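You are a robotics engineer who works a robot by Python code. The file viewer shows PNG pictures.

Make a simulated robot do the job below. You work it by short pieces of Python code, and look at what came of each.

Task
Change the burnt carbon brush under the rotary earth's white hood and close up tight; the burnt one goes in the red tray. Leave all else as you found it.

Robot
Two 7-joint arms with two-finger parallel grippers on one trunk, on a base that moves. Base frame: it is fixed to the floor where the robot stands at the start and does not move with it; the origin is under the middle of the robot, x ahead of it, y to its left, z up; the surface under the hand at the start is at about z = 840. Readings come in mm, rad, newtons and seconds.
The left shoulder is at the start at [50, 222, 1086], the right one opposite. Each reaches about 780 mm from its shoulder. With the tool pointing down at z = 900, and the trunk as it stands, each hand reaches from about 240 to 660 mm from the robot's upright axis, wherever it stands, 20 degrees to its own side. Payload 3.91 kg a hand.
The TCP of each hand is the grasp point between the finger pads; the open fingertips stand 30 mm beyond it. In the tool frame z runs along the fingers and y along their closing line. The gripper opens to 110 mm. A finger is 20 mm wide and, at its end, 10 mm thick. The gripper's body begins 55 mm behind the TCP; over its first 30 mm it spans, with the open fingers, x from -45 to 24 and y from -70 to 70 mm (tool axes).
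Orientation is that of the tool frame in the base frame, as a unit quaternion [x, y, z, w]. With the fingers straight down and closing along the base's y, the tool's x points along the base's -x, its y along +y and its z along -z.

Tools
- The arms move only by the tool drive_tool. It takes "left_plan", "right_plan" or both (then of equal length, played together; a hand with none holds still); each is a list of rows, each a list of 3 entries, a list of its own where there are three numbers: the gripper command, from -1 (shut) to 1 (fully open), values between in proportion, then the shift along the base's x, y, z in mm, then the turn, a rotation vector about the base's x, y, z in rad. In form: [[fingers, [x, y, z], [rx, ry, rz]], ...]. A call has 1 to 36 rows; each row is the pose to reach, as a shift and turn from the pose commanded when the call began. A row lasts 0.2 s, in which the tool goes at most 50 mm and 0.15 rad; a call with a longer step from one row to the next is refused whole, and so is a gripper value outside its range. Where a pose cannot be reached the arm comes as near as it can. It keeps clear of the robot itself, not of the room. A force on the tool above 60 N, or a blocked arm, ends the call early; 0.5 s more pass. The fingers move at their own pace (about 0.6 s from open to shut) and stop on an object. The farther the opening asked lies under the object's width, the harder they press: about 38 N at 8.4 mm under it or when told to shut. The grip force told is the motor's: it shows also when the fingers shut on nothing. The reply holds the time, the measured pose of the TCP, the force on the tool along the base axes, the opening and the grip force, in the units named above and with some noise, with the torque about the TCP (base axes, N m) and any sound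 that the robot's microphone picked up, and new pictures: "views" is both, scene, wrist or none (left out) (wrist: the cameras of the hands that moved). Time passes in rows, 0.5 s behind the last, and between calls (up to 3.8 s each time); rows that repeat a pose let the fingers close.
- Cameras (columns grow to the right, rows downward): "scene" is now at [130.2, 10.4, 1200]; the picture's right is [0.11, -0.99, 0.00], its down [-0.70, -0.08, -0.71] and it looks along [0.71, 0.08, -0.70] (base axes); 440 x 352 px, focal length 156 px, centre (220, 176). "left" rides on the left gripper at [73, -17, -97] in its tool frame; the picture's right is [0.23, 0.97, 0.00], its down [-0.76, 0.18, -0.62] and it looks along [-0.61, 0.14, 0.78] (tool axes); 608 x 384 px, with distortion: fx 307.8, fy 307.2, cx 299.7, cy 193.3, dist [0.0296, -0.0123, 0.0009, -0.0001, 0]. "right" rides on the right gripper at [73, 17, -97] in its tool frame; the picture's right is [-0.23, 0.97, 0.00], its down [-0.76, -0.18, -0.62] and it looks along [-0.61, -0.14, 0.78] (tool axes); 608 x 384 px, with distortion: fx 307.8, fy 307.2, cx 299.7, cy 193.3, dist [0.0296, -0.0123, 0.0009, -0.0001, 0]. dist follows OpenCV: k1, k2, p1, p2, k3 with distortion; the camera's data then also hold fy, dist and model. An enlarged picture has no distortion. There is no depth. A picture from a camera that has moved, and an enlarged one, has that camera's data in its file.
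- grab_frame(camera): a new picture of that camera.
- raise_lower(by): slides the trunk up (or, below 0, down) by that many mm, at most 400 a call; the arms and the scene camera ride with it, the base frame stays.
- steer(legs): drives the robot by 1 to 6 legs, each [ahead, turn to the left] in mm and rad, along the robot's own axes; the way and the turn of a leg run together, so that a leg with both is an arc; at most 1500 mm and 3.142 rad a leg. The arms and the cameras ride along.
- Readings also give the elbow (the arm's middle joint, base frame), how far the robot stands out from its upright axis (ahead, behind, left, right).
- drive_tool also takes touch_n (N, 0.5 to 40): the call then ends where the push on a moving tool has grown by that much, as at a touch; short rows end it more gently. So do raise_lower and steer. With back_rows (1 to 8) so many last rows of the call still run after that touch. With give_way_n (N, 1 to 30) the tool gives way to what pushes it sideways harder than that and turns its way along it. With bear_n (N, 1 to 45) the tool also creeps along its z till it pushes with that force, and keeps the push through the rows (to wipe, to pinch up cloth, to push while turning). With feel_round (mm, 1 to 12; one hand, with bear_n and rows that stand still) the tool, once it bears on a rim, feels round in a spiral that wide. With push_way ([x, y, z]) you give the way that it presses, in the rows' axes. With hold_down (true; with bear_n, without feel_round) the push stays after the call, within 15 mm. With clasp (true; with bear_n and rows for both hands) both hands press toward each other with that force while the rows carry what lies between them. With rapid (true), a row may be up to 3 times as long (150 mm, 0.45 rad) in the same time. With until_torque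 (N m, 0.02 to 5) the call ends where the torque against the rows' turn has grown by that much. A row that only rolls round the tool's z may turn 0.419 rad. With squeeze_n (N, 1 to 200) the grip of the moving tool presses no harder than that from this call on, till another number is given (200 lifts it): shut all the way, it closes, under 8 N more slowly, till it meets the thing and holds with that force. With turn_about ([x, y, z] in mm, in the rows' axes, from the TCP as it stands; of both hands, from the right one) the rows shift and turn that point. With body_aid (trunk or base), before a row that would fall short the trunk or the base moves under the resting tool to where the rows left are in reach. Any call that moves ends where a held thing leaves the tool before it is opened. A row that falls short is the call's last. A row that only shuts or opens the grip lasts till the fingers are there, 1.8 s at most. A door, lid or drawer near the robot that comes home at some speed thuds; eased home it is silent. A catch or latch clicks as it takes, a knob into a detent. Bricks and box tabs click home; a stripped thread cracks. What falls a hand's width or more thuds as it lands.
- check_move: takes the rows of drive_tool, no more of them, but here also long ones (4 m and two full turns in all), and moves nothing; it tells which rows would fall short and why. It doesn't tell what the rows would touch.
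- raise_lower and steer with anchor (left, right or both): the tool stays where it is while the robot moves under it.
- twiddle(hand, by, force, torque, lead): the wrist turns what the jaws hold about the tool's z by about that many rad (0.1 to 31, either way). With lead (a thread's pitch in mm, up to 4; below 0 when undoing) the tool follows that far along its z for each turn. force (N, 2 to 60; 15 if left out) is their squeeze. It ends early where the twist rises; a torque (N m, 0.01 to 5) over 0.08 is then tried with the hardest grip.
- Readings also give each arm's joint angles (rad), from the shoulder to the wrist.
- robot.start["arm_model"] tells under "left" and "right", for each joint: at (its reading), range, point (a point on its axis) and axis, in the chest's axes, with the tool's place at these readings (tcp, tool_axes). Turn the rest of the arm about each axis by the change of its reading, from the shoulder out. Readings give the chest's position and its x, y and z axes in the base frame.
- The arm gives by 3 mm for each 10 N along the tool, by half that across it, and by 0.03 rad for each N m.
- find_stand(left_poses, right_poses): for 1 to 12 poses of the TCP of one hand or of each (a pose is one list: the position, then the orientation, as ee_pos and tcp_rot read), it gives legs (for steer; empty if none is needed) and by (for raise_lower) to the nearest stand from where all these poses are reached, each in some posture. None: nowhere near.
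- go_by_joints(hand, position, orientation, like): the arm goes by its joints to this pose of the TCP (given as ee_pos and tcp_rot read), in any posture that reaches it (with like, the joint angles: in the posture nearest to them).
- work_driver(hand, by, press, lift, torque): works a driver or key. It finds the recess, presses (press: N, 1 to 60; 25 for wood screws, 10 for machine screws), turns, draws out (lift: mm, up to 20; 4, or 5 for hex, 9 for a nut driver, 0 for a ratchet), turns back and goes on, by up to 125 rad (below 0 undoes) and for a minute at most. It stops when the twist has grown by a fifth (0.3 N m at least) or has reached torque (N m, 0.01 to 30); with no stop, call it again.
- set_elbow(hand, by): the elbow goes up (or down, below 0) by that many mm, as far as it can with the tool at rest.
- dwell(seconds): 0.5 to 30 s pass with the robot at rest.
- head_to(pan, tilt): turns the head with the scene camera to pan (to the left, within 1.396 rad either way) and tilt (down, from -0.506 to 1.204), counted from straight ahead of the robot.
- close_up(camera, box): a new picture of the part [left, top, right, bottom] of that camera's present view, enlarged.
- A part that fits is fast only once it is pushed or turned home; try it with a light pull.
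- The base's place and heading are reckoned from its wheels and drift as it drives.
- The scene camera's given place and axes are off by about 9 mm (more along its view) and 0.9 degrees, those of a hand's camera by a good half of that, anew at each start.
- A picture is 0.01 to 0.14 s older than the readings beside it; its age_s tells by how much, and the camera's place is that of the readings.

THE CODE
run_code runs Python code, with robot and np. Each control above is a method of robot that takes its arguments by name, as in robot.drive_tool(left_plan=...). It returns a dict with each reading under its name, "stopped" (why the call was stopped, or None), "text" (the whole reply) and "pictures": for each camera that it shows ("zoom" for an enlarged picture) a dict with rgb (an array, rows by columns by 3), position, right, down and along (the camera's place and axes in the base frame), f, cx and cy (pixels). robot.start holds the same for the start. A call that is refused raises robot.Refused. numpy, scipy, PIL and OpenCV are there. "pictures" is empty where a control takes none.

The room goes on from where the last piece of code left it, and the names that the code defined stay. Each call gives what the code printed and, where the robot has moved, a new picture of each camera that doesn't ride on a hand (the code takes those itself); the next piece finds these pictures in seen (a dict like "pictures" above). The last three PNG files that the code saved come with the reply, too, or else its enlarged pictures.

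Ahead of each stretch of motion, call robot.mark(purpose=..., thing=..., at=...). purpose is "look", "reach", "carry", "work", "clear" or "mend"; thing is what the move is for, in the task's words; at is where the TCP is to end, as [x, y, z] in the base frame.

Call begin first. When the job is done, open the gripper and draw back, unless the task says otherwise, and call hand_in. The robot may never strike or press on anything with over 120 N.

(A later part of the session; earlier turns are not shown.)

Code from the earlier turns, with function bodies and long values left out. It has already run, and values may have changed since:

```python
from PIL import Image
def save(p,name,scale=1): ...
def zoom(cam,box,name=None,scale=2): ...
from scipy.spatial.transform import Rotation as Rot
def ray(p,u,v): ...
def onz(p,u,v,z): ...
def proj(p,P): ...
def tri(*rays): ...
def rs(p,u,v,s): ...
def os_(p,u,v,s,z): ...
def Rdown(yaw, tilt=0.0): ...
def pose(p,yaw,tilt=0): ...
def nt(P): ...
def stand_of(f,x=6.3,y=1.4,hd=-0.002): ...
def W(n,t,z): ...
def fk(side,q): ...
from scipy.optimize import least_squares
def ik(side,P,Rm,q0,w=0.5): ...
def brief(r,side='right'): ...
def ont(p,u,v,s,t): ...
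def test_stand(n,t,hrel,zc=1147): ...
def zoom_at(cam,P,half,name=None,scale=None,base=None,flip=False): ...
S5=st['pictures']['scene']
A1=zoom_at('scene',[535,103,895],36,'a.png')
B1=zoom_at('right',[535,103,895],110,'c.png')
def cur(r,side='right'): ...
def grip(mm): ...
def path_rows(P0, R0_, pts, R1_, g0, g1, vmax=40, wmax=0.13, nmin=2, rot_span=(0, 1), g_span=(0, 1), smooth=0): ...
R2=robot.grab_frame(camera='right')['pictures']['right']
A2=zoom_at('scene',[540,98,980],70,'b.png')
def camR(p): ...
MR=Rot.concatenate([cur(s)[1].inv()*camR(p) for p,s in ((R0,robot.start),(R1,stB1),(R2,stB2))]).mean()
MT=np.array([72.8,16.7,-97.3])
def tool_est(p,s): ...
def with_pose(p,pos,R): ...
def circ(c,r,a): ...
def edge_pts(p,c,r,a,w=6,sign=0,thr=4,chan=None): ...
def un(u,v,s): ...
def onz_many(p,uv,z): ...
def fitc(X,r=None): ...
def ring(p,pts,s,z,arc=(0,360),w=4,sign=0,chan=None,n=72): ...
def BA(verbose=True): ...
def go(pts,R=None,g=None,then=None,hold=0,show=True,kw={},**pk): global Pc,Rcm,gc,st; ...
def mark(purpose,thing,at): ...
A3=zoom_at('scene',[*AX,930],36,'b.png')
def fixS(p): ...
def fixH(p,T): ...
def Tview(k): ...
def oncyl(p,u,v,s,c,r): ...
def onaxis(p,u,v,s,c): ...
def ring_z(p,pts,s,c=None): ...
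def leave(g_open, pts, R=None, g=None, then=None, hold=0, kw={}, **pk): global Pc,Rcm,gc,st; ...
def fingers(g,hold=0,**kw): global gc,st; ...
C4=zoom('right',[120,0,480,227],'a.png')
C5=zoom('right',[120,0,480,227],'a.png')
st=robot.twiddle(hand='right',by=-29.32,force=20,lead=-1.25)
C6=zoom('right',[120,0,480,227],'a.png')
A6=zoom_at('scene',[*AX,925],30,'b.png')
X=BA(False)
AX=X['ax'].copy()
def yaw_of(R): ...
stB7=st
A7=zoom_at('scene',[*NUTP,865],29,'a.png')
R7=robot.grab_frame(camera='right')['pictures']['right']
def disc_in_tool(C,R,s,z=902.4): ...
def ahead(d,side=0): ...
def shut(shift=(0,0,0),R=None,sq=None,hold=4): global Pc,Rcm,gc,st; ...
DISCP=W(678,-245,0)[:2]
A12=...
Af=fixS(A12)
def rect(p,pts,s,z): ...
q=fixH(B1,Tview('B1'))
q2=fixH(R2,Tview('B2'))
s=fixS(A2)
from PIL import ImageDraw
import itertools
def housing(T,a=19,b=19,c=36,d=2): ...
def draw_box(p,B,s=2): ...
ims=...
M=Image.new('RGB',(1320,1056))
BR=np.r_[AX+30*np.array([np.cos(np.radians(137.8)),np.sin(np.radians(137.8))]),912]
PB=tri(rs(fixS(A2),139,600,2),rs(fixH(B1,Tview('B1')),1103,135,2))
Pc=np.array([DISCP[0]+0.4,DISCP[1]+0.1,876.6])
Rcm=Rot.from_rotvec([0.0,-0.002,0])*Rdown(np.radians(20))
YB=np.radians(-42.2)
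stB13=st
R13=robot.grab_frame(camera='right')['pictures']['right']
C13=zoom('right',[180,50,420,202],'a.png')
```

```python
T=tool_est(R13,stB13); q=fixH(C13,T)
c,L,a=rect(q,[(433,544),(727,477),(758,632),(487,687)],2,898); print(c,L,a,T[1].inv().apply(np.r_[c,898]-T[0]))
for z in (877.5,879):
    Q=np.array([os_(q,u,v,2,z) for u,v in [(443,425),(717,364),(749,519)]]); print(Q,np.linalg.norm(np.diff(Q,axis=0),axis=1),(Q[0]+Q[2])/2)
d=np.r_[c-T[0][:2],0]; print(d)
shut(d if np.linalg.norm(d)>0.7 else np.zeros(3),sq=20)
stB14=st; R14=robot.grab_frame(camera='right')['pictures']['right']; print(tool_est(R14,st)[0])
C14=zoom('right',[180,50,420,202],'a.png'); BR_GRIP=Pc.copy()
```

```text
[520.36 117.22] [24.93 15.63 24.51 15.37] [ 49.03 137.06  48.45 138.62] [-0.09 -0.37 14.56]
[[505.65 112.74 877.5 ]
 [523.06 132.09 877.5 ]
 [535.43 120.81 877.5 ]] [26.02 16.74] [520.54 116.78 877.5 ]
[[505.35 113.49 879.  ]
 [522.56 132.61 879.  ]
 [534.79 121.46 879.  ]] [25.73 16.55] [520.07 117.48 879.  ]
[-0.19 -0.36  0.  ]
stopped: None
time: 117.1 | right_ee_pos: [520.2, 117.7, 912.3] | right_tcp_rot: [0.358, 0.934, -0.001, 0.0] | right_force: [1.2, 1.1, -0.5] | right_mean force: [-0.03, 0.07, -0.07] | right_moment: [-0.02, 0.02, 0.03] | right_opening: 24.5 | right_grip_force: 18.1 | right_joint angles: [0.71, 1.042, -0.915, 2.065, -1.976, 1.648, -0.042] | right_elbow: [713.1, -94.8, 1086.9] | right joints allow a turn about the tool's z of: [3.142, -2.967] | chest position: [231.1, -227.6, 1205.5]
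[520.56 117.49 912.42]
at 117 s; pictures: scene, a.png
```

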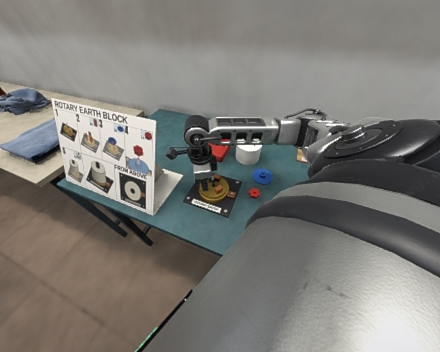

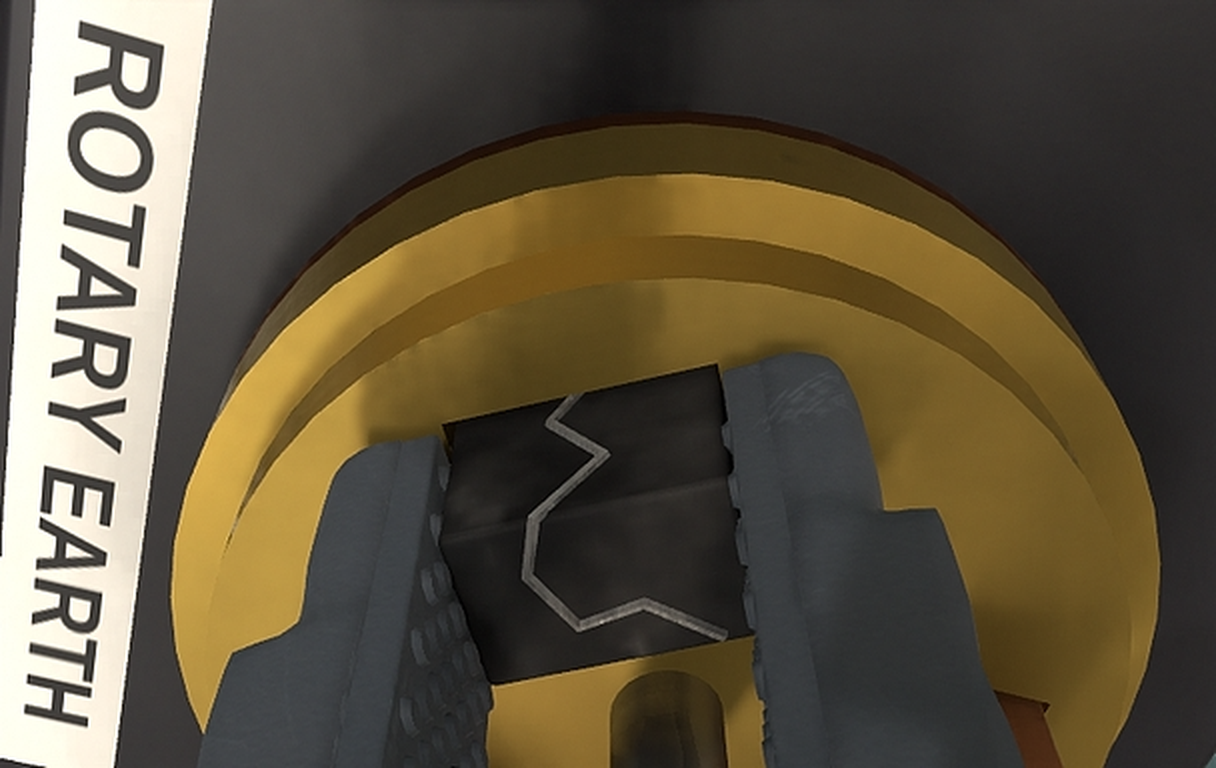

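```python
TRAYP=W(757,12,0)[:2]
mark('carry','burnt carbon brush',[*TRAYP,905])
go(Pc+[0,0,42],vmax=10,kw=dict(touch_n=12))
stB15=st; R15=robot.grab_frame(camera='right')['pictures']['right']; print(tool_est(R15,st)[0])
C15=zoom('right',[180,50,420,202],'a.png'); A15=zoom_at('scene',[*AX,905],29,'b.png')
```

```text
stopped: None
time: 119.3 | right_ee_pos: [520.5, 118.4, 953.5] | right_tcp_rot: [0.358, 0.934, -0.001, 0.0] | right_force: [-0.2, 0.2, -0.2] | right_moment: [-0.02, -0.03, 0.0] | right_opening: 24.5 | right_grip_force: 18.0 | right_joint angles: [0.787, 1.054, -0.864, 2.108, -1.883, 1.745, -0.017] | right_elbow: [716.0, -89.8, 1100.6] | right joints allow a turn about the tool's z of: [3.142, -2.967] | chest position: [231.2, -227.5, 1205.5]
   off cmd [-0.43  1.1  -0.5 ] [-0.19  0.07  0.45]
[521.04 118.19 953.79]
at 119 s; pictures: scene, a.png, b.png
```

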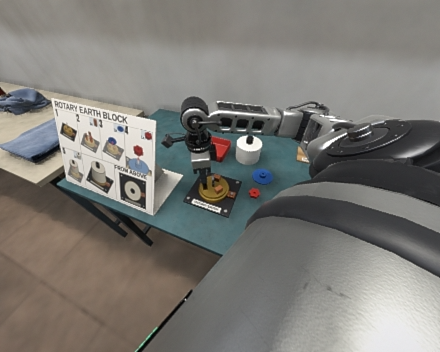

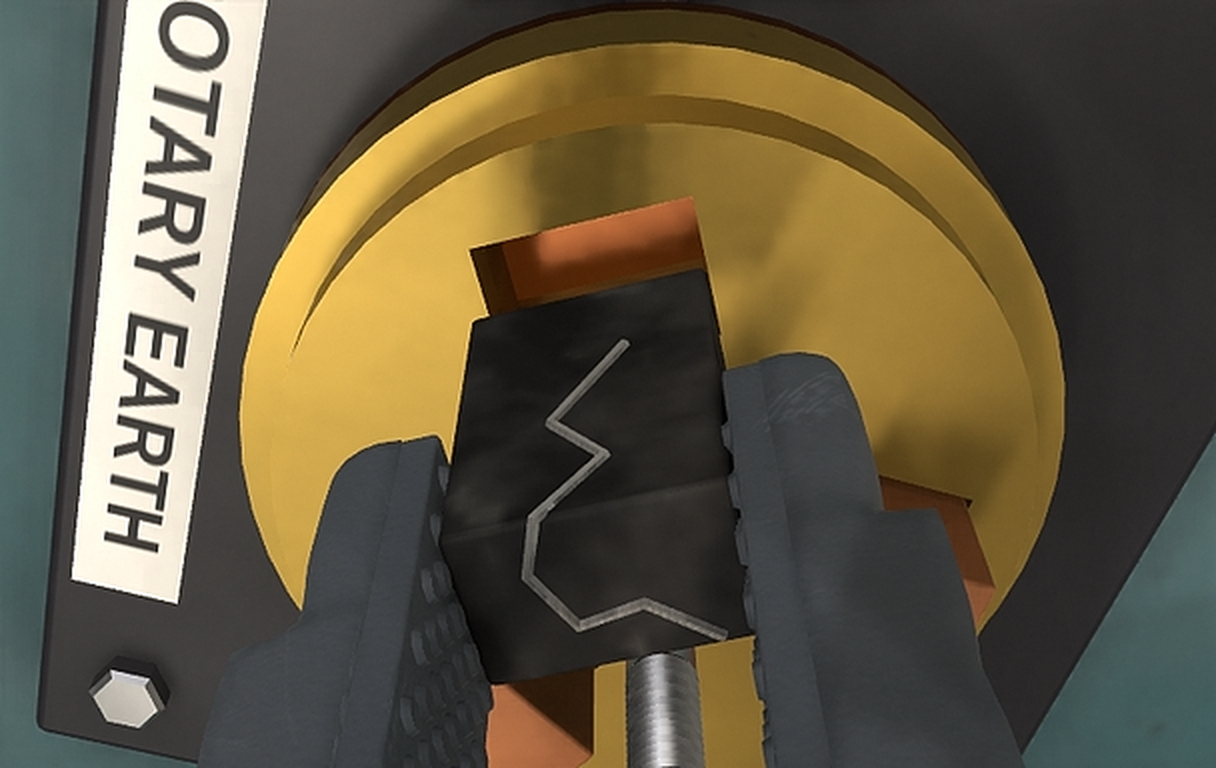

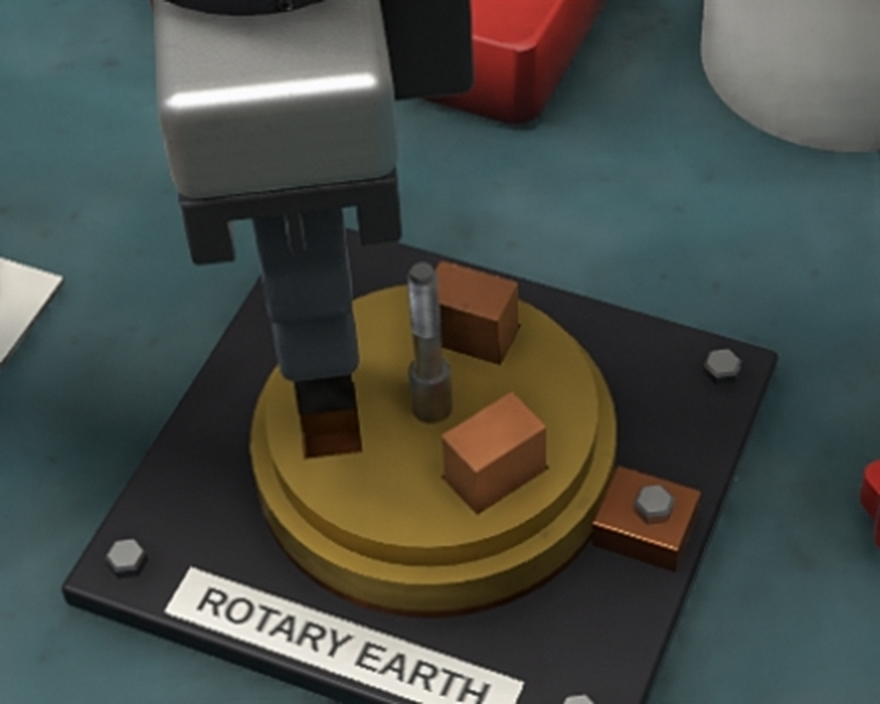

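```python
I0=(np.zeros(3),Rot.identity())
def tool_plane(C,u,v,s,axis,val):
    o,d=rs(fixH(C,I0),u,v,s); return o+d*(val-o[axis])/d[axis]
bb=[tool_plane(C15,u,v,2,0,7.75) for u,v in [(474,321),(705,269)]]; print(bb)
zb=np.mean([b[2] for b in bb]); zset=843+zb; print(zset)
mark('carry','burnt carbon brush',[*TRAYP,zset])
p1=nt(Pc)
go([[*Pc[:2],1005],W(640,-45,1005),[*TRAYP,985],[*TRAYP,zset+7]],R=Rdown(np.radians(-50)),smooth=[35,50,50],vmax=32,rot_span=(0.4,0.85))
go([*TRAYP,zset-7],vmax=2.5,kw=dict(touch_n=3))
stB16=st; R16=robot.grab_frame(camera='right')['pictures']['right']; print(tool_est(R16,st)[0]); save(R16,'a.png',1.5)
A16=zoom_at('scene',[*TRAYP,880],29,'b.png'); A17=zoom_at('scene',W(878,-402,870),29,'c.png',3)
```

```text
[array([  7.75, -11.99,  57.67]), array([ 7.75, 12.6 , 57.17])]
900.4225354220976
stopped: None
time: 122.5 | right_ee_pos: [709.9, 264.0, 905.8] | right_tcp_rot: [0.421, 0.907, -0.001, 0.002] | right_force: [0.7, -0.1, -1.2] | right_moment: [0.01, 0.0, 0.03] | right_opening: 24.5 | right_grip_force: 18.3 | right_joint angles: [1.044, 0.846, -0.946, 0.995, -1.972, 1.56, -0.733] | right_elbow: [682.4, -23.2, 1110.4] | right joints allow a turn about the tool's z of: [3.84, -2.269] | chest position: [231.2, -227.6, 1205.1]
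   off cmd [ 0.33 -0.   -1.62] [-0.35 -0.28  0.35]
stopped: stopped in row 5 (right hand): the force on the tool changed by as much as was asked; the commanded pose now lies on the row's line, as far along as the tool got
time: 124.0 | right_ee_pos: [709.0, 264.3, 902.0] | right_tcp_rot: [0.421, 0.907, -0.001, 0.002] | right_force: [-0.3, 0.2, 0.5] | right_moment: [0.02, 0.01, 0.01] | right_opening: 24.5 | right_grip_force: 18.5 | right_joint angles: [1.04, 0.836, -0.949, 0.977, -1.974, 1.548, -0.74] | right_elbow: [678.9, -20.9, 1107.9] | right joints allow a turn about the tool's z of: [3.84, -2.269] | chest position: [231.1, -227.6, 1205.0] | stopped in row 5 (right hand): the force on the tool changed by as much as was asked; the commanded pose now lies on the row's line, as far along as the tool got
   off cmd [0. 0. 0.] [-0.35 -0.28  0.35]
[709.44 264.33 902.64]
at 124 s; pictures: scene, a.png, b.png, c.png
```

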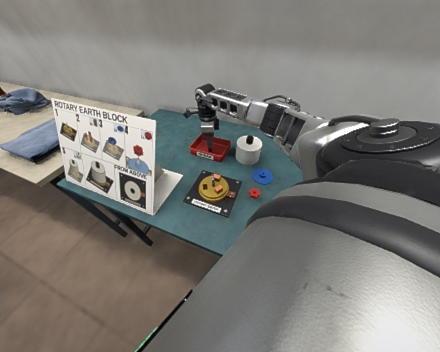

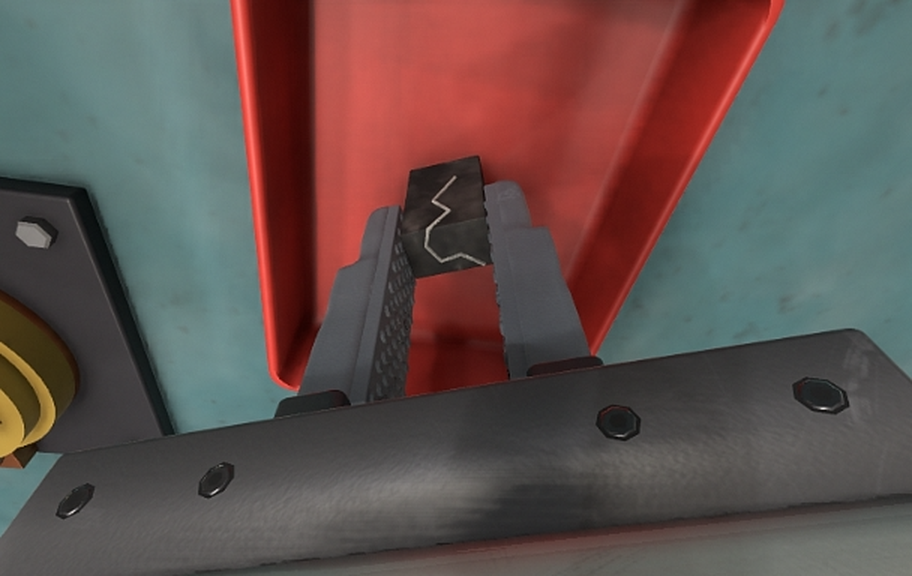

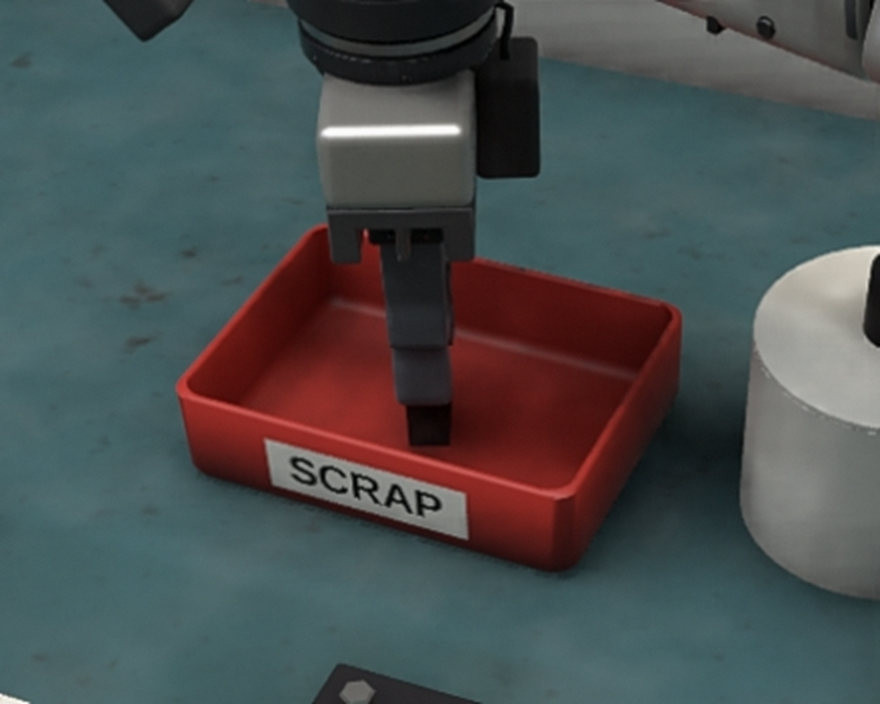

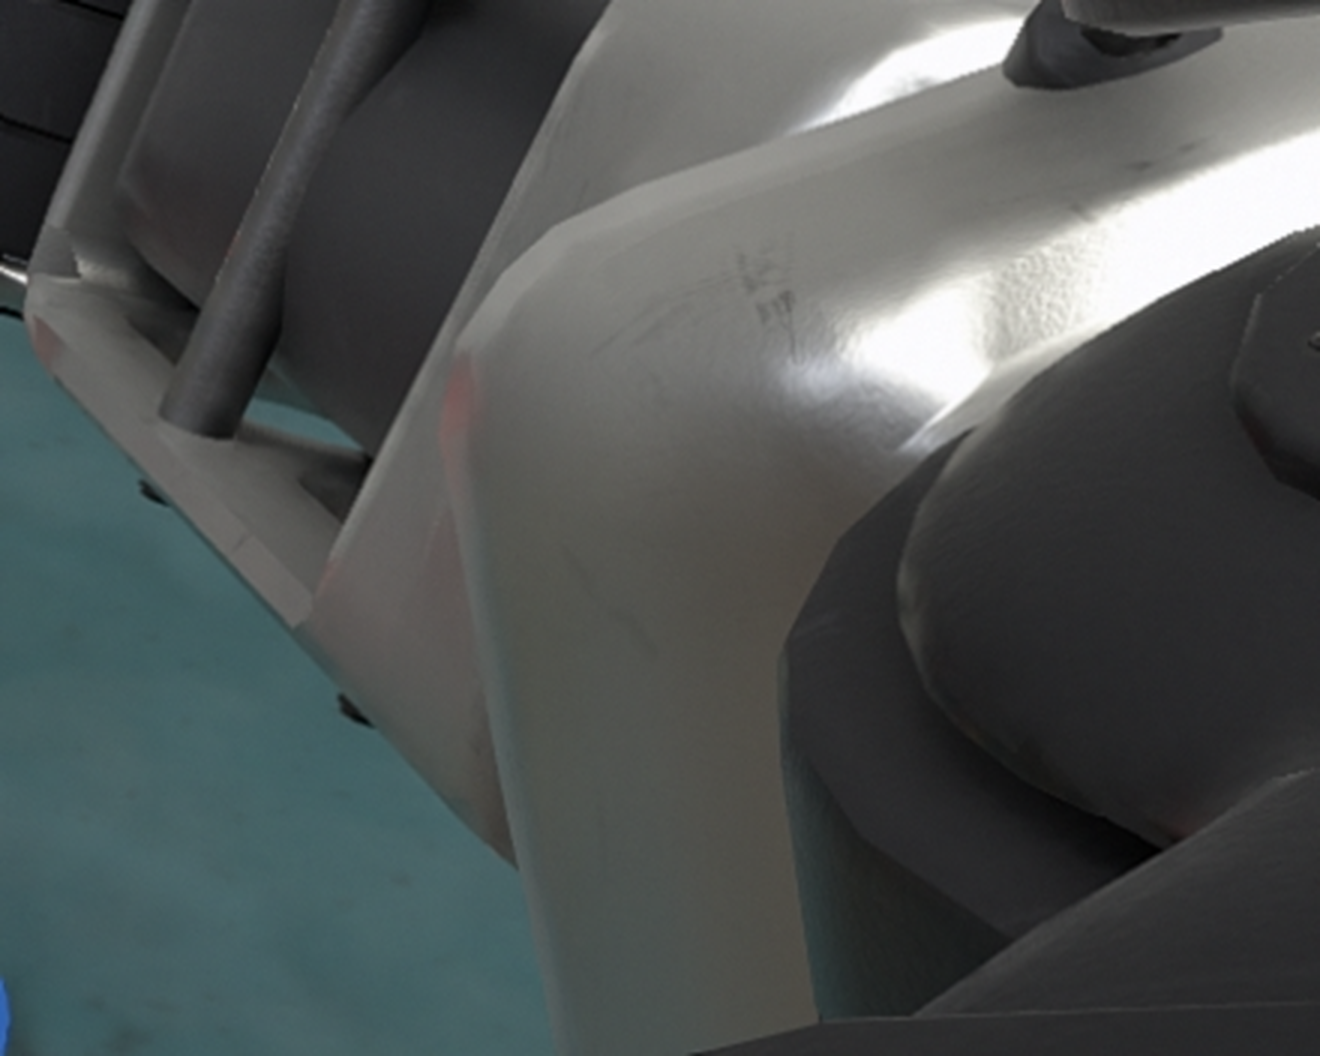

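```python
u0,v0=proj(S5,[784.1,108.2,951.8])[0]
def fromb(u,v): return u0+(u-440)/7.04,v0+(v-352)/7.04
Sf=fixS(S5)
cn=onz(Sf,*fromb(840,481),848); print('spare near-left base',cn,nt(cn),'plate',nt(onz(Sf,*fromb(765,423),848)),nt(onz(Sf,*fromb(755,520),848)))
ang=X['pl'][3]; e1=np.array([np.cos(ang),np.sin(ang),0]); e2=np.array([-np.sin(ang),np.cos(ang),0])
SP=cn+12.5*e1-8*e2; print(SP,nt(SP))
Pc=np.array([TRAYP[0],TRAYP[1]+0.2,902.3]); Rcm=Rot.from_rotvec([-0.001,0,0.003])*Rcm
YS=ang-np.pi/2
pts=[[*Pc[:2],1015],[*SP[:2],1015],[*SP[:2],955]]
rows=path_rows(Pc,Rcm,pts,Rdown(YS),grip(42),grip(48),smooth=[80,55],vmax=38,rot_span=(0.15,0.8))
chk=robot.check_move(right_plan=rows+[[grip(48),[float(v) for v in np.r_[SP[:2],903]-Pc],rows[-1][2]]]); print(len(rows),chk['text'])
```

```text
spare near-left base [ 958.82 -104.41  848.  ] [ 868.97 -418.48  848.  ] plate [ 914.66 -371.92  848.  ] [ 813.87 -369.38  848.  ]
[ 973.17 -108.19  848.  ] [ 881.23 -426.84  848.  ]
18 every row is in reach
at 124 s; pictures: scene
```

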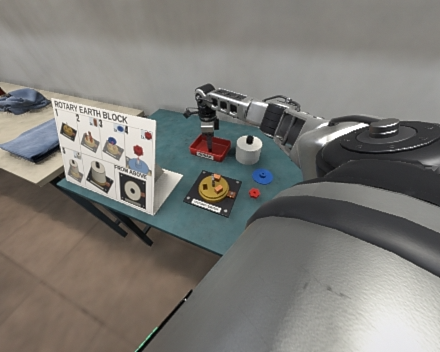

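```python
mark('clear','burnt carbon brush',Pc+[0,0,60])
fingers(grip(42))
mark('reach','spare carbon brush',[*SP[:2],906])
go([[*Pc[:2],1015],[*SP[:2],1015],[*SP[:2],950]],R=Rdown(YS),g=grip(46),smooth=[80,60],vmax=38,rot_span=(0.15,0.8))
stB17=st; R17=robot.grab_frame(camera='right')['pictures']['right']; print(tool_est(R17,st)[0])
C17=zoom('right',[180,30,420,182],'a.png'); A17=zoom_at('scene',[*SP[:2],880],29,'b.png'); A18=zoom_at('scene',[*AX,895],29,'c.png',2.5)
```

```text
stopped: None
time: 124.6 | right_ee_pos: [708.6, 264.0, 902.1] | right_tcp_rot: [0.421, 0.907, -0.001, 0.001] | right_force: [-0.7, 0.1, 1.3] | right_mean force: [0.04, 0.22, -0.1] | right_moment: [-0.02, -0.03, 0.02] | right_opening: 42.5 | right_grip_force: 0.0 | right_joint angles: [1.038, 0.84, -0.948, 0.981, -1.972, 1.548, -0.74] | right_elbow: [682.4, -19.4, 1108.3] | right joints allow a turn about the tool's z of: [3.84, -2.269] | chest position: [231.1, -227.5, 1205.0]
stopped: None
time: 128.6 | right_ee_pos: [974.3, -108.2, 950.5] | right_tcp_rot: [0.589, 0.808, -0.002, -0.004] | right_force: [-0.2, 0.6, -0.1] | right_moment: [0.01, 0.03, 0.0] | right_opening: 45.1 | right_grip_force: 0.2 | right_joint angles: [0.794, 1.819, -1.412, 1.033, -1.075, 1.175, -1.258] | right_elbow: [746.4, -252.3, 1242.4] | right joints allow a turn about the tool's z of: [4.363, -1.745] | chest position: [231.2, -227.5, 1205.1]
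   off cmd [ 1.13 -0.01  0.5 ] [ 0.15  0.88 -0.05]
[ 974.55 -108.36  950.42]
at 129 s; pictures: scene, a.png, b.png, c.png
```

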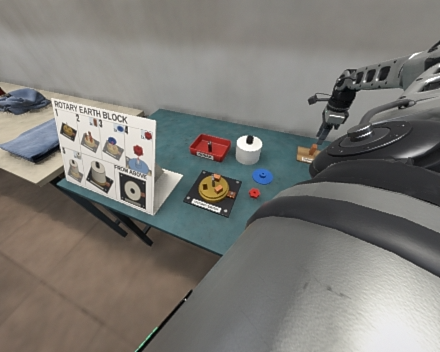

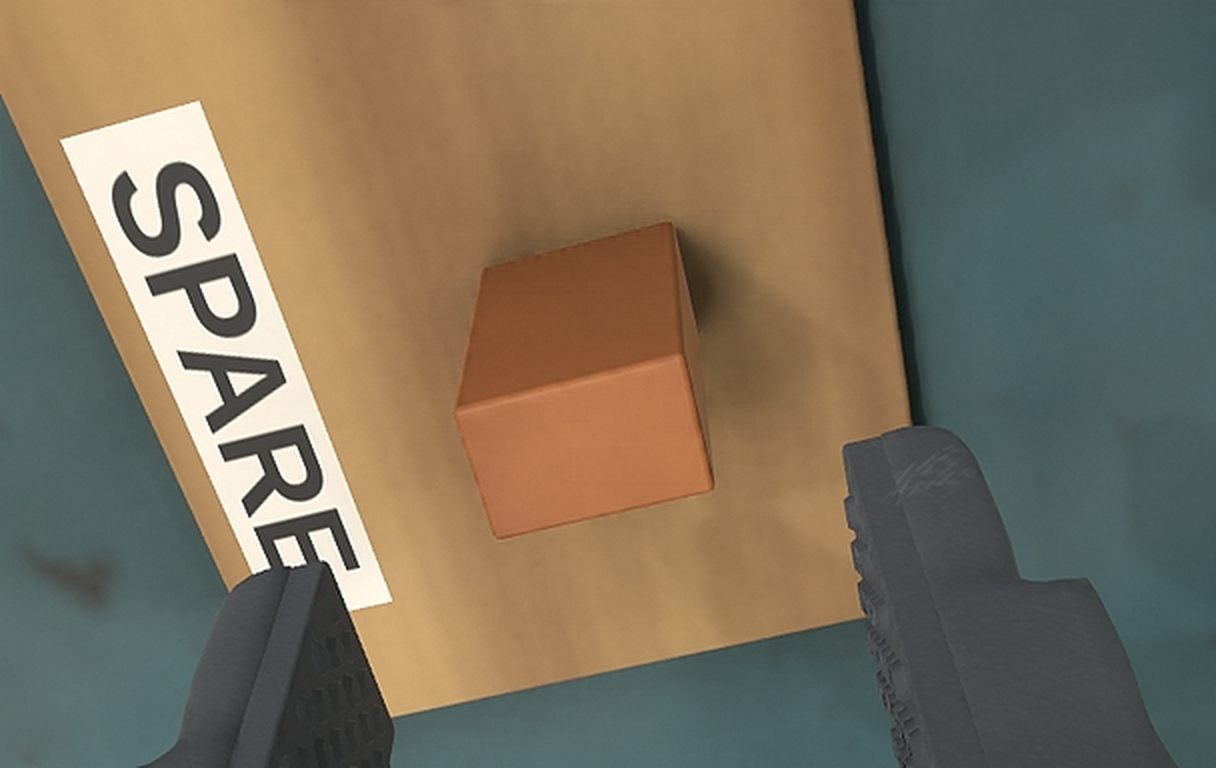

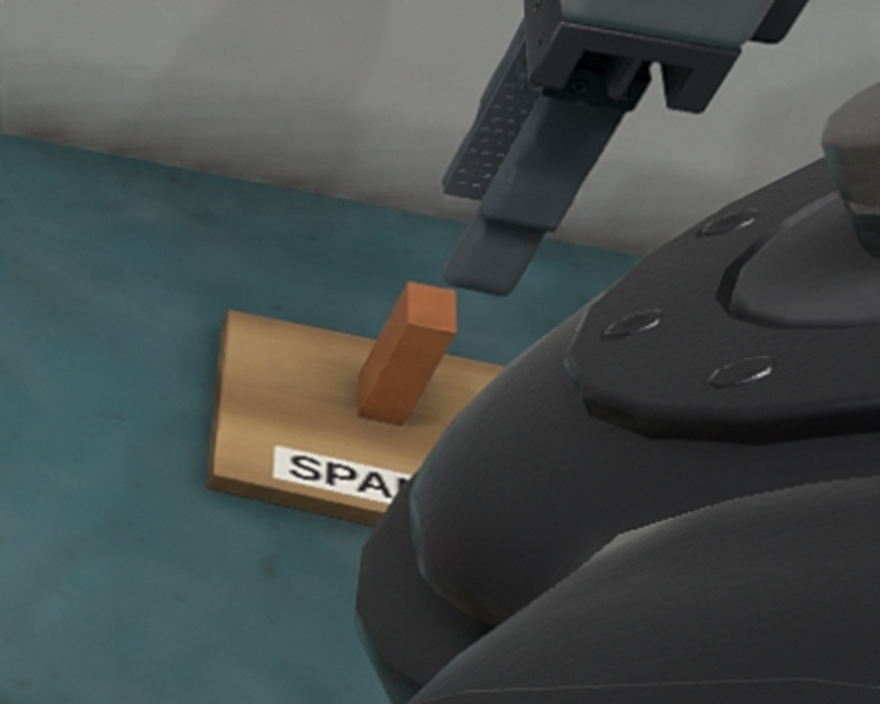

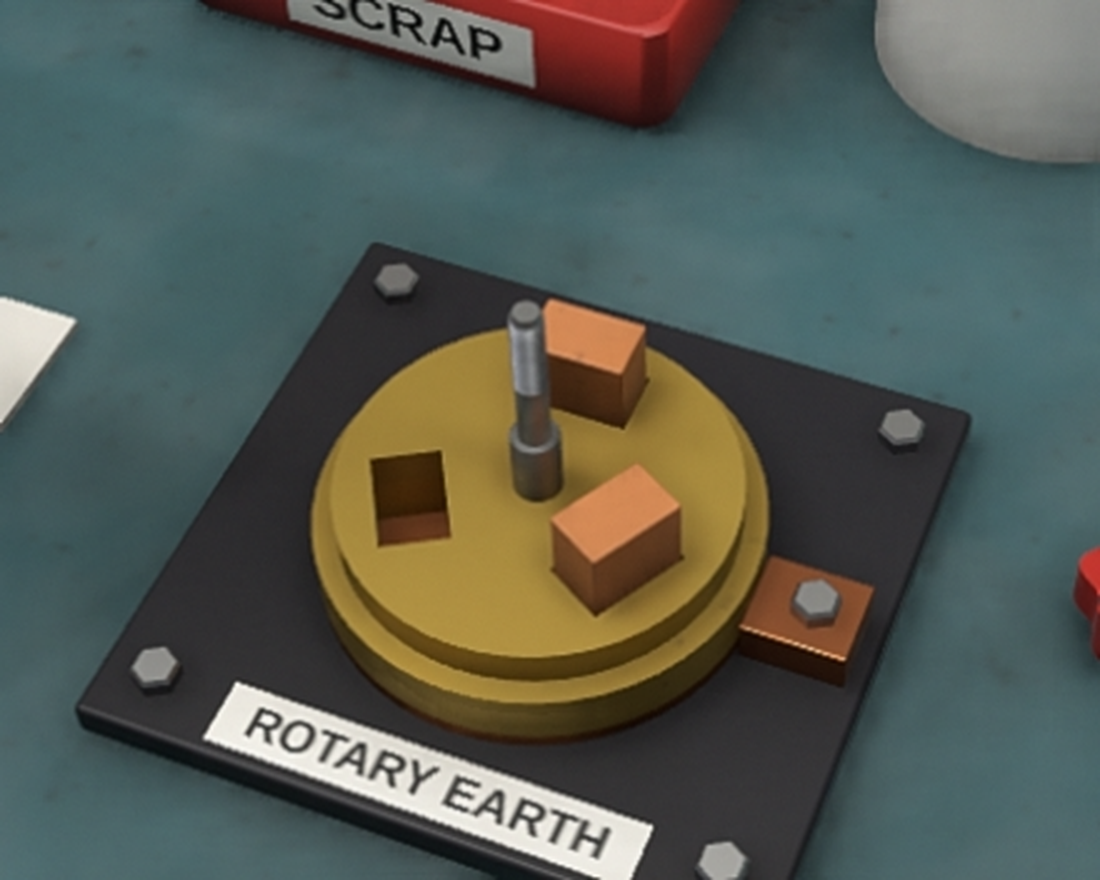

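```python
T=tool_est(R17,stB17); q=fixH(C17,T); s=fixS(A17)
top=[(454,411),(682,354),(714,490),(497,541)]; bot=[(483,268),(673,221)]
for a,b in zip(top+bot,[(408,323),(408,283),(456,289),(457,332),(359,415),(359,376)]): print(tri(rs(q,*a,2),rs(s,*b,2)))
for z in (888,890,892,894): print(z,rect(q,top,2,z))
def boxres(x,q,top,bot):
    cx,cy,zt,yaw,h=x; ex=np.array([np.cos(yaw),np.sin(yaw),0]); ey=np.array([-np.sin(yaw),np.cos(yaw),0]); c=np.array([cx,cy,zt]); a,b=8,12.5
    Pts=[c-a*ex-b*ey,c-a*ex+b*ey,c+a*ex+b*ey,c+a*ex-b*ey]; Pts+=[Pts[0]-[0,0,h],Pts[1]-[0,0,h]]
    return (proj(q,Pts)-np.array([un(u,v,2) for u,v in top+bot])).ravel()
r_=least_squares(boxres,[973,-108,892,YS,44],args=(q,top,bot)); print(r_.x,np.degrees(r_.x[3]),r_.fun)
print('pocket',rect(fixS(A18),[(371,459),(442,451),(451,539),(379,547)],2.5,878))
```

```text
(array([ 958.11, -104.26,  891.28]), [0.05, 0.05])
(array([981.39, -96.58, 890.99]), [0.17, 0.17])
(array([ 986.35, -110.99,  892.19]), [0.29, 0.29])
(array([ 963.11, -119.08,  891.54]), [0.14, 0.14])
(array([ 958.42, -104.26,  848.49]), [0.54, 0.54])
(array([981.77, -96.74, 847.69]), [0.34, 0.34])
888 (array([ 972.26, -109.19]), array([25.05, 15.99, 25.12, 16.  ]), array([ 18.84, 108.72,  18.84, 108.45]))
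890 (array([ 972.23, -108.27]), array([24.73, 15.79, 24.81, 15.79]), array([ 18.84, 108.72,  18.84, 108.45]))
892 (array([ 972.19, -107.34]), array([24.42, 15.59, 24.49, 15.59]), array([ 18.84, 108.72,  18.84, 108.45]))
894 (array([ 972.16, -106.42]), array([24.1 , 15.39, 24.17, 15.39]), array([ 18.84, 108.72,  18.84, 108.45]))
[ 972.32 -109.    888.41   -1.25   44.46] -71.52558685422495 [ 0.2  -0.45  0.48  0.23  0.2   0.47  0.28 -0.23 -0.38  0.39 -0.98 -0.41]
pocket (array([521.21, 117.37]), array([16.8 , 25.89, 16.52, 25.8 ]), array([137.08,  47.17, 136.77,  47.79]))
at 129 s; pictures: none, as the robot has not moved
```

```python
tgt=np.array([972.2,-107.6,906.0]); corr=0.7*(T[0]-Pc)
Rt=Rot.from_rotvec([0,-0.004,0])*Rdown(np.radians(-71.4))
mark('reach','spare carbon brush',tgt)
go(tgt-corr,R=Rt,g=grip(38),vmax=18,rot_span=(0,0.6))
stB18=st; R18=robot.grab_frame(camera='right')['pictures']['right']; T=tool_est(R18,st); print(T[0],T[1].apply([0,0,100]))
C18=zoom('right',[180,50,420,202],'a.png')
```

```text
stopped: None
time: 129.8 | right_ee_pos: [971.9, -106.7, 904.6] | right_tcp_rot: [0.586, 0.81, 0.0, -0.001] | right_force: [0.6, 0.3, 0.5] | right_moment: [0.01, -0.02, 0.01] | right_opening: 39.3 | right_grip_force: 0.0 | right_joint angles: [0.773, 1.749, -1.522, 1.0, -1.002, 1.052, -1.293] | right_elbow: [751.8, -236.8, 1228.1] | right joints allow a turn about the tool's z of: [4.363, -1.745] | chest position: [231.2, -227.5, 1205.1]
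   off cmd [ 0.67  0.78 -1.11] [ 0.12  0.56 -0.64]
[ 972.49 -107.25  904.58] [  -0.2     0.19 -100.  ]
at 130 s; pictures: scene, a.png
```

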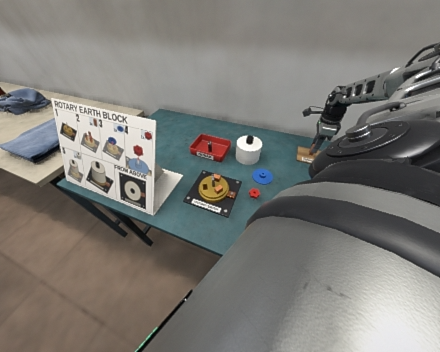

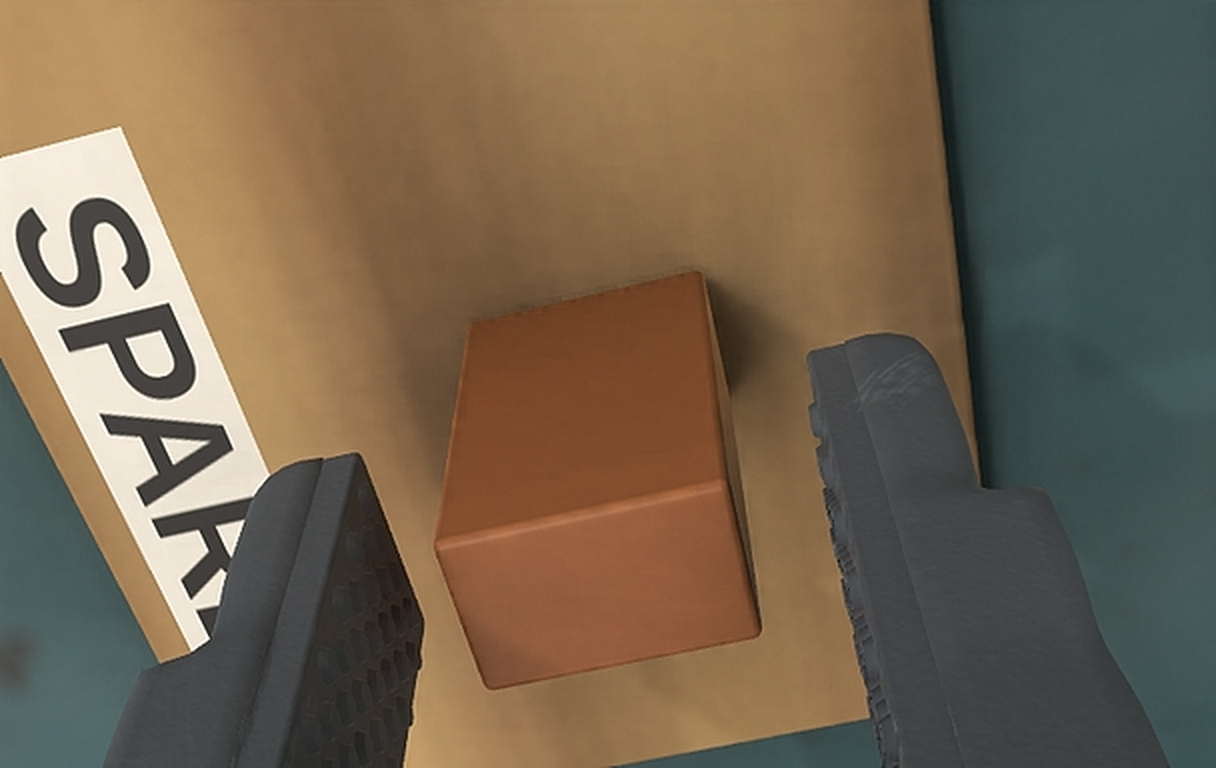

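```python
shut(sq=20)
C19=zoom('right',[180,50,420,202],'c.png',1.5)
if 22<st['right_opening']<27:
    Rcm=Rot.from_rotvec([0.0,0.004,0])*Rcm
    mark('carry','spare carbon brush',BR)
    go([[*Pc[:2],1025],[*BR[:2],1022],[*BR[:2],943]],R=Rdown(YB),smooth=[90,38],vmax=36,rot_span=(0.12,0.75))
    stB20=st; R20=robot.grab_frame(camera='right')['pictures']['right']; T=tool_est(R20,st); print(T[0],T[1].apply([0,0,100]))
    C20=zoom('right',[180,50,420,202],'a.png'); A20=zoom_at('scene',[*AX,905],29,'b.png')
```

```text
stopped: None
time: 131.7 | right_ee_pos: [971.9, -106.9, 904.7] | right_tcp_rot: [0.586, 0.81, 0.0, -0.001] | right_force: [-0.2, -0.4, -0.5] | right_mean force: [0.28, 0.09, 0.06] | right_moment: [-0.01, 0.0, -0.01] | right_opening: 24.5 | right_grip_force: 17.6 | right_joint angles: [0.773, 1.749, -1.522, 1.0, -1.002, 1.052, -1.293] | right_elbow: [751.8, -236.8, 1228.1] | right joints allow a turn about the tool's z of: [4.363, -1.745] | chest position: [231.2, -227.6, 1205.0]
stopped: None
time: 136.3 | right_ee_pos: [519.9, 116.9, 942.6] | right_tcp_rot: [0.364, 0.932, 0.001, 0.002] | right_force: [0.2, 0.2, 0.0] | right_moment: [0.0, 0.01, -0.02] | right_opening: 24.5 | right_grip_force: 17.2 | right_joint angles: [0.822, 1.073, -0.951, 2.103, -1.89, 1.684, 0.002] | right_elbow: [718.9, -92.9, 1108.2] | right joints allow a turn about the tool's z of: [3.142, -2.967] | chest position: [231.2, -227.6, 1205.8]
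   off cmd [-1.03 -0.4  -0.4 ] [ 0.04 -0.44 -0.82]
[520.46 117.17 943.06] [   0.24    0.   -100.  ]
at 136 s; pictures: scene, c.png, a.png, b.png
```

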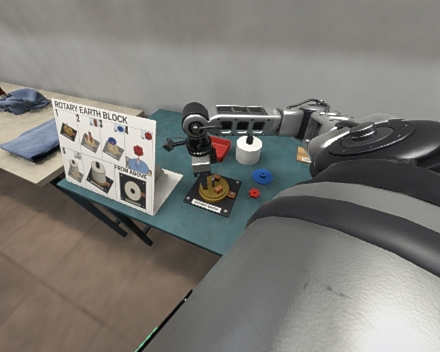

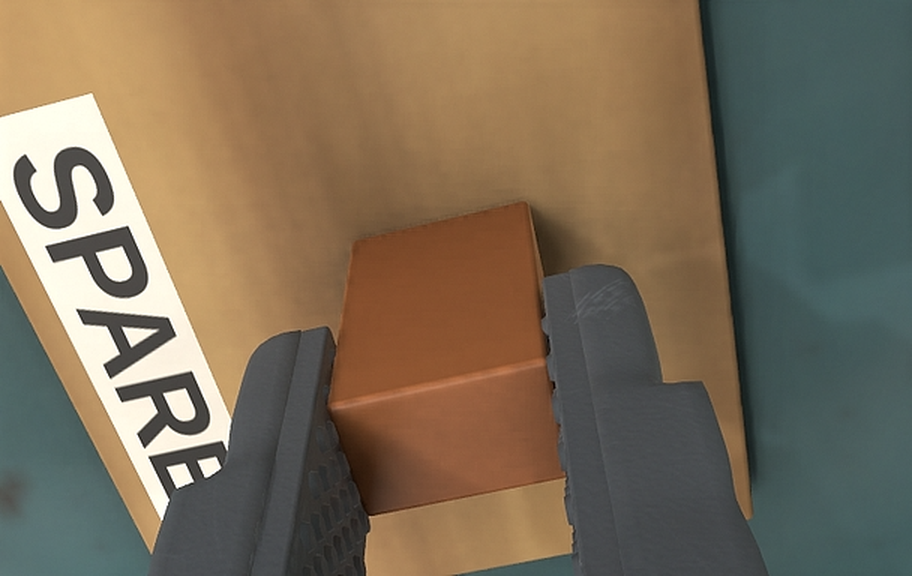

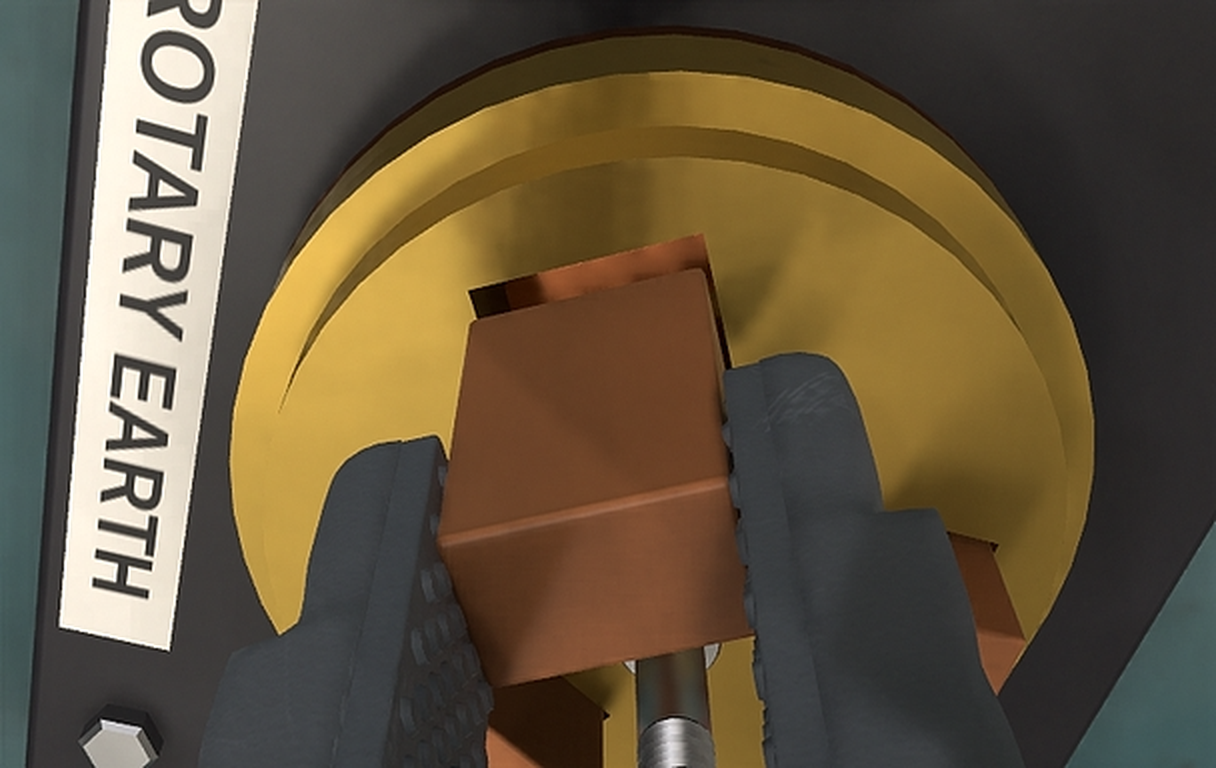

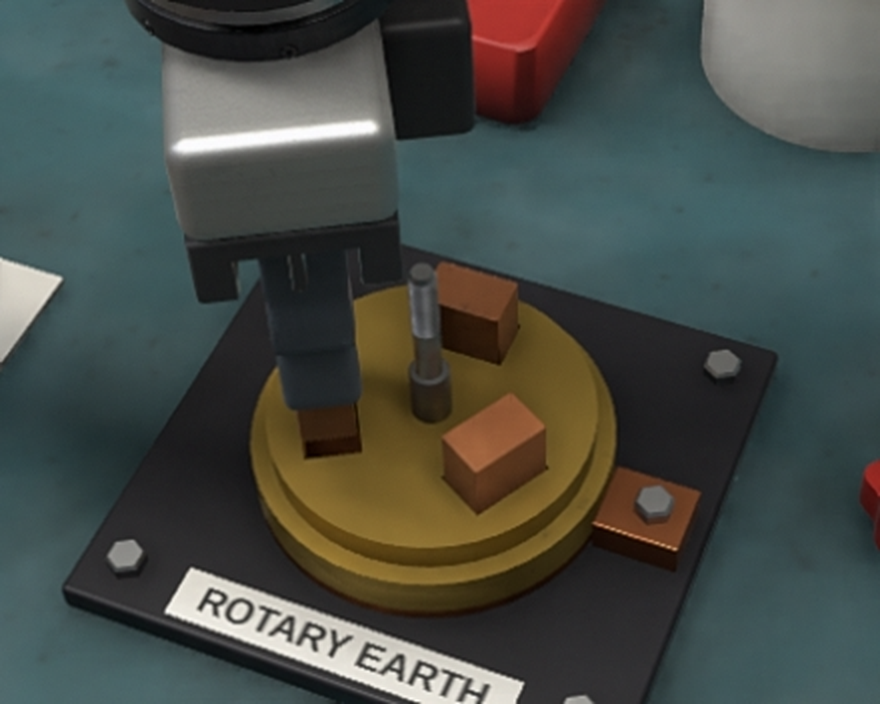

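```python
zblk=878.2
for nm,C,Tz,pts in (('in',C14,912.4,[(443,425),(717,364)]),('up',C15,953.9,[(470,250),(694,197)]),('now',C20,943.0,[(469,291),(704,234)])):
    Q=np.array([tool_plane(C,u,v,2,2,Tz-zblk) for u,v in pts]); e=Q[1]-Q[0]; print(nm,Q.mean(0),np.linalg.norm(e),np.degrees(np.arctan2(e[0],e[1])))
for nm,C,pts in (('old',C15,[(474,321),(705,269)]),('new',C20,[(471,323),(704,268)])):
    Q=np.array([tool_plane(C,u,v,2,2,57.3) for u,v in pts]); e=Q[1]-Q[0]; print(nm,Q.mean(0),np.linalg.norm(e),np.degrees(np.arctan2(e[0],e[1])))
a=Image.fromarray(A20['rgb'][170:240,130:200]).resize((560,560),Image.BICUBIC); b=Image.fromarray(A15['rgb'][170:240,130:200]).resize((560,560),Image.BICUBIC)
M=Image.new('RGB',(1120,560)); M.paste(a,(0,0)); M.paste(b,(560,0)); M=M.point(lambda v:min(255,v*2)); M.save('a.png')
```

```text
in [ 8.27 -0.36 34.2 ] 25.846619500259813 -0.09587621049901791
up [ 8.58 -0.43 75.7 ] 25.90328607132824 -0.21332509564402638
now [ 8.31  0.08 64.8 ] 25.912746127271667 0.32666852201062857
old [ 7.8   0.34 57.3 ] 24.521742398060454 -0.4764048848350062
new [ 7.8   0.11 57.3 ] 24.810338002104746 0.14301995920109897
at 136 s; pictures: a.png
```

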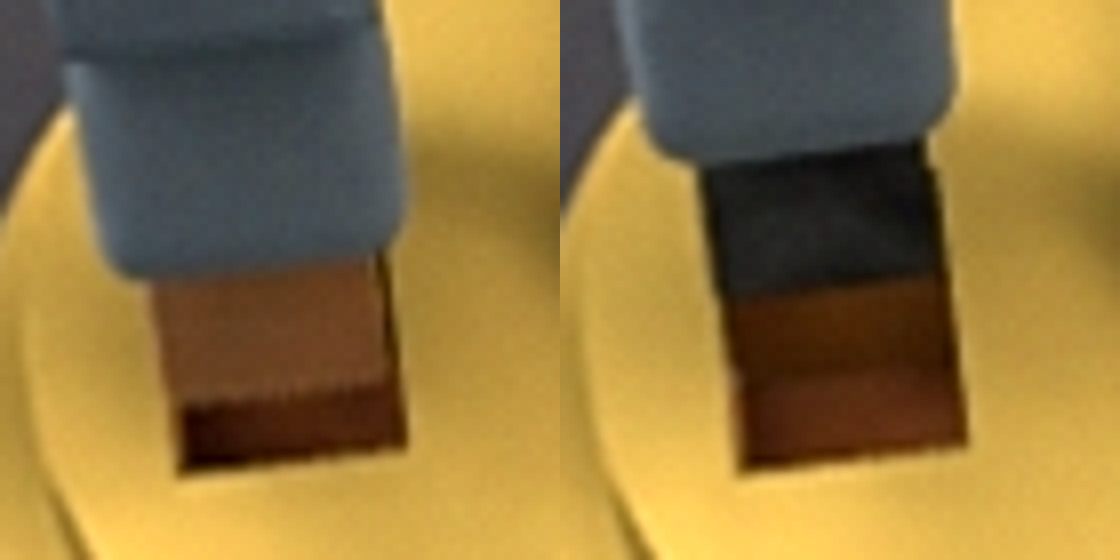

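```python
mark('carry','spare carbon brush',BR)
xy=Pc[:2].copy()
go([*xy,907],vmax=4,kw=dict(touch_n=6))
stB21=st; R21=robot.grab_frame(camera='right')['pictures']['right']; T=tool_est(R21,st); print(T[0])
C21=zoom('right',[180,50,420,202],'a.png'); A21=zoom_at('scene',[*AX,905],29,'b.png')
```

```text
stopped: stopped in row 6 (right hand): the force on the tool changed by as much as was asked; the commanded pose now lies on the row's line, as far along as the tool got
time: 137.9 | right_ee_pos: [521.3, 117.0, 934.1] | right_tcp_rot: [0.363, 0.932, 0.0, 0.0] | right_force: [0.1, 0.6, -0.9] | right_moment: [0.05, 0.01, 0.03] | right_opening: 24.5 | right_grip_force: 16.9 | right_joint angles: [0.806, 1.072, -0.96, 2.093, -1.908, 1.665, -0.007] | right_elbow: [718.0, -92.9, 1103.7] | right joints allow a turn about the tool's z of: [3.142, -2.967] | chest position: [231.1, -227.7, 1205.6] | stopped in row 6 (right hand): the force on the tool changed by as much as was asked; the commanded pose now lies on the row's line, as far along as the tool got
   off cmd [0. 0. 0.] [ 0.    0.   -0.63]
[521.55 116.65 934.55]
at 138 s; pictures: scene, a.png, b.png
```

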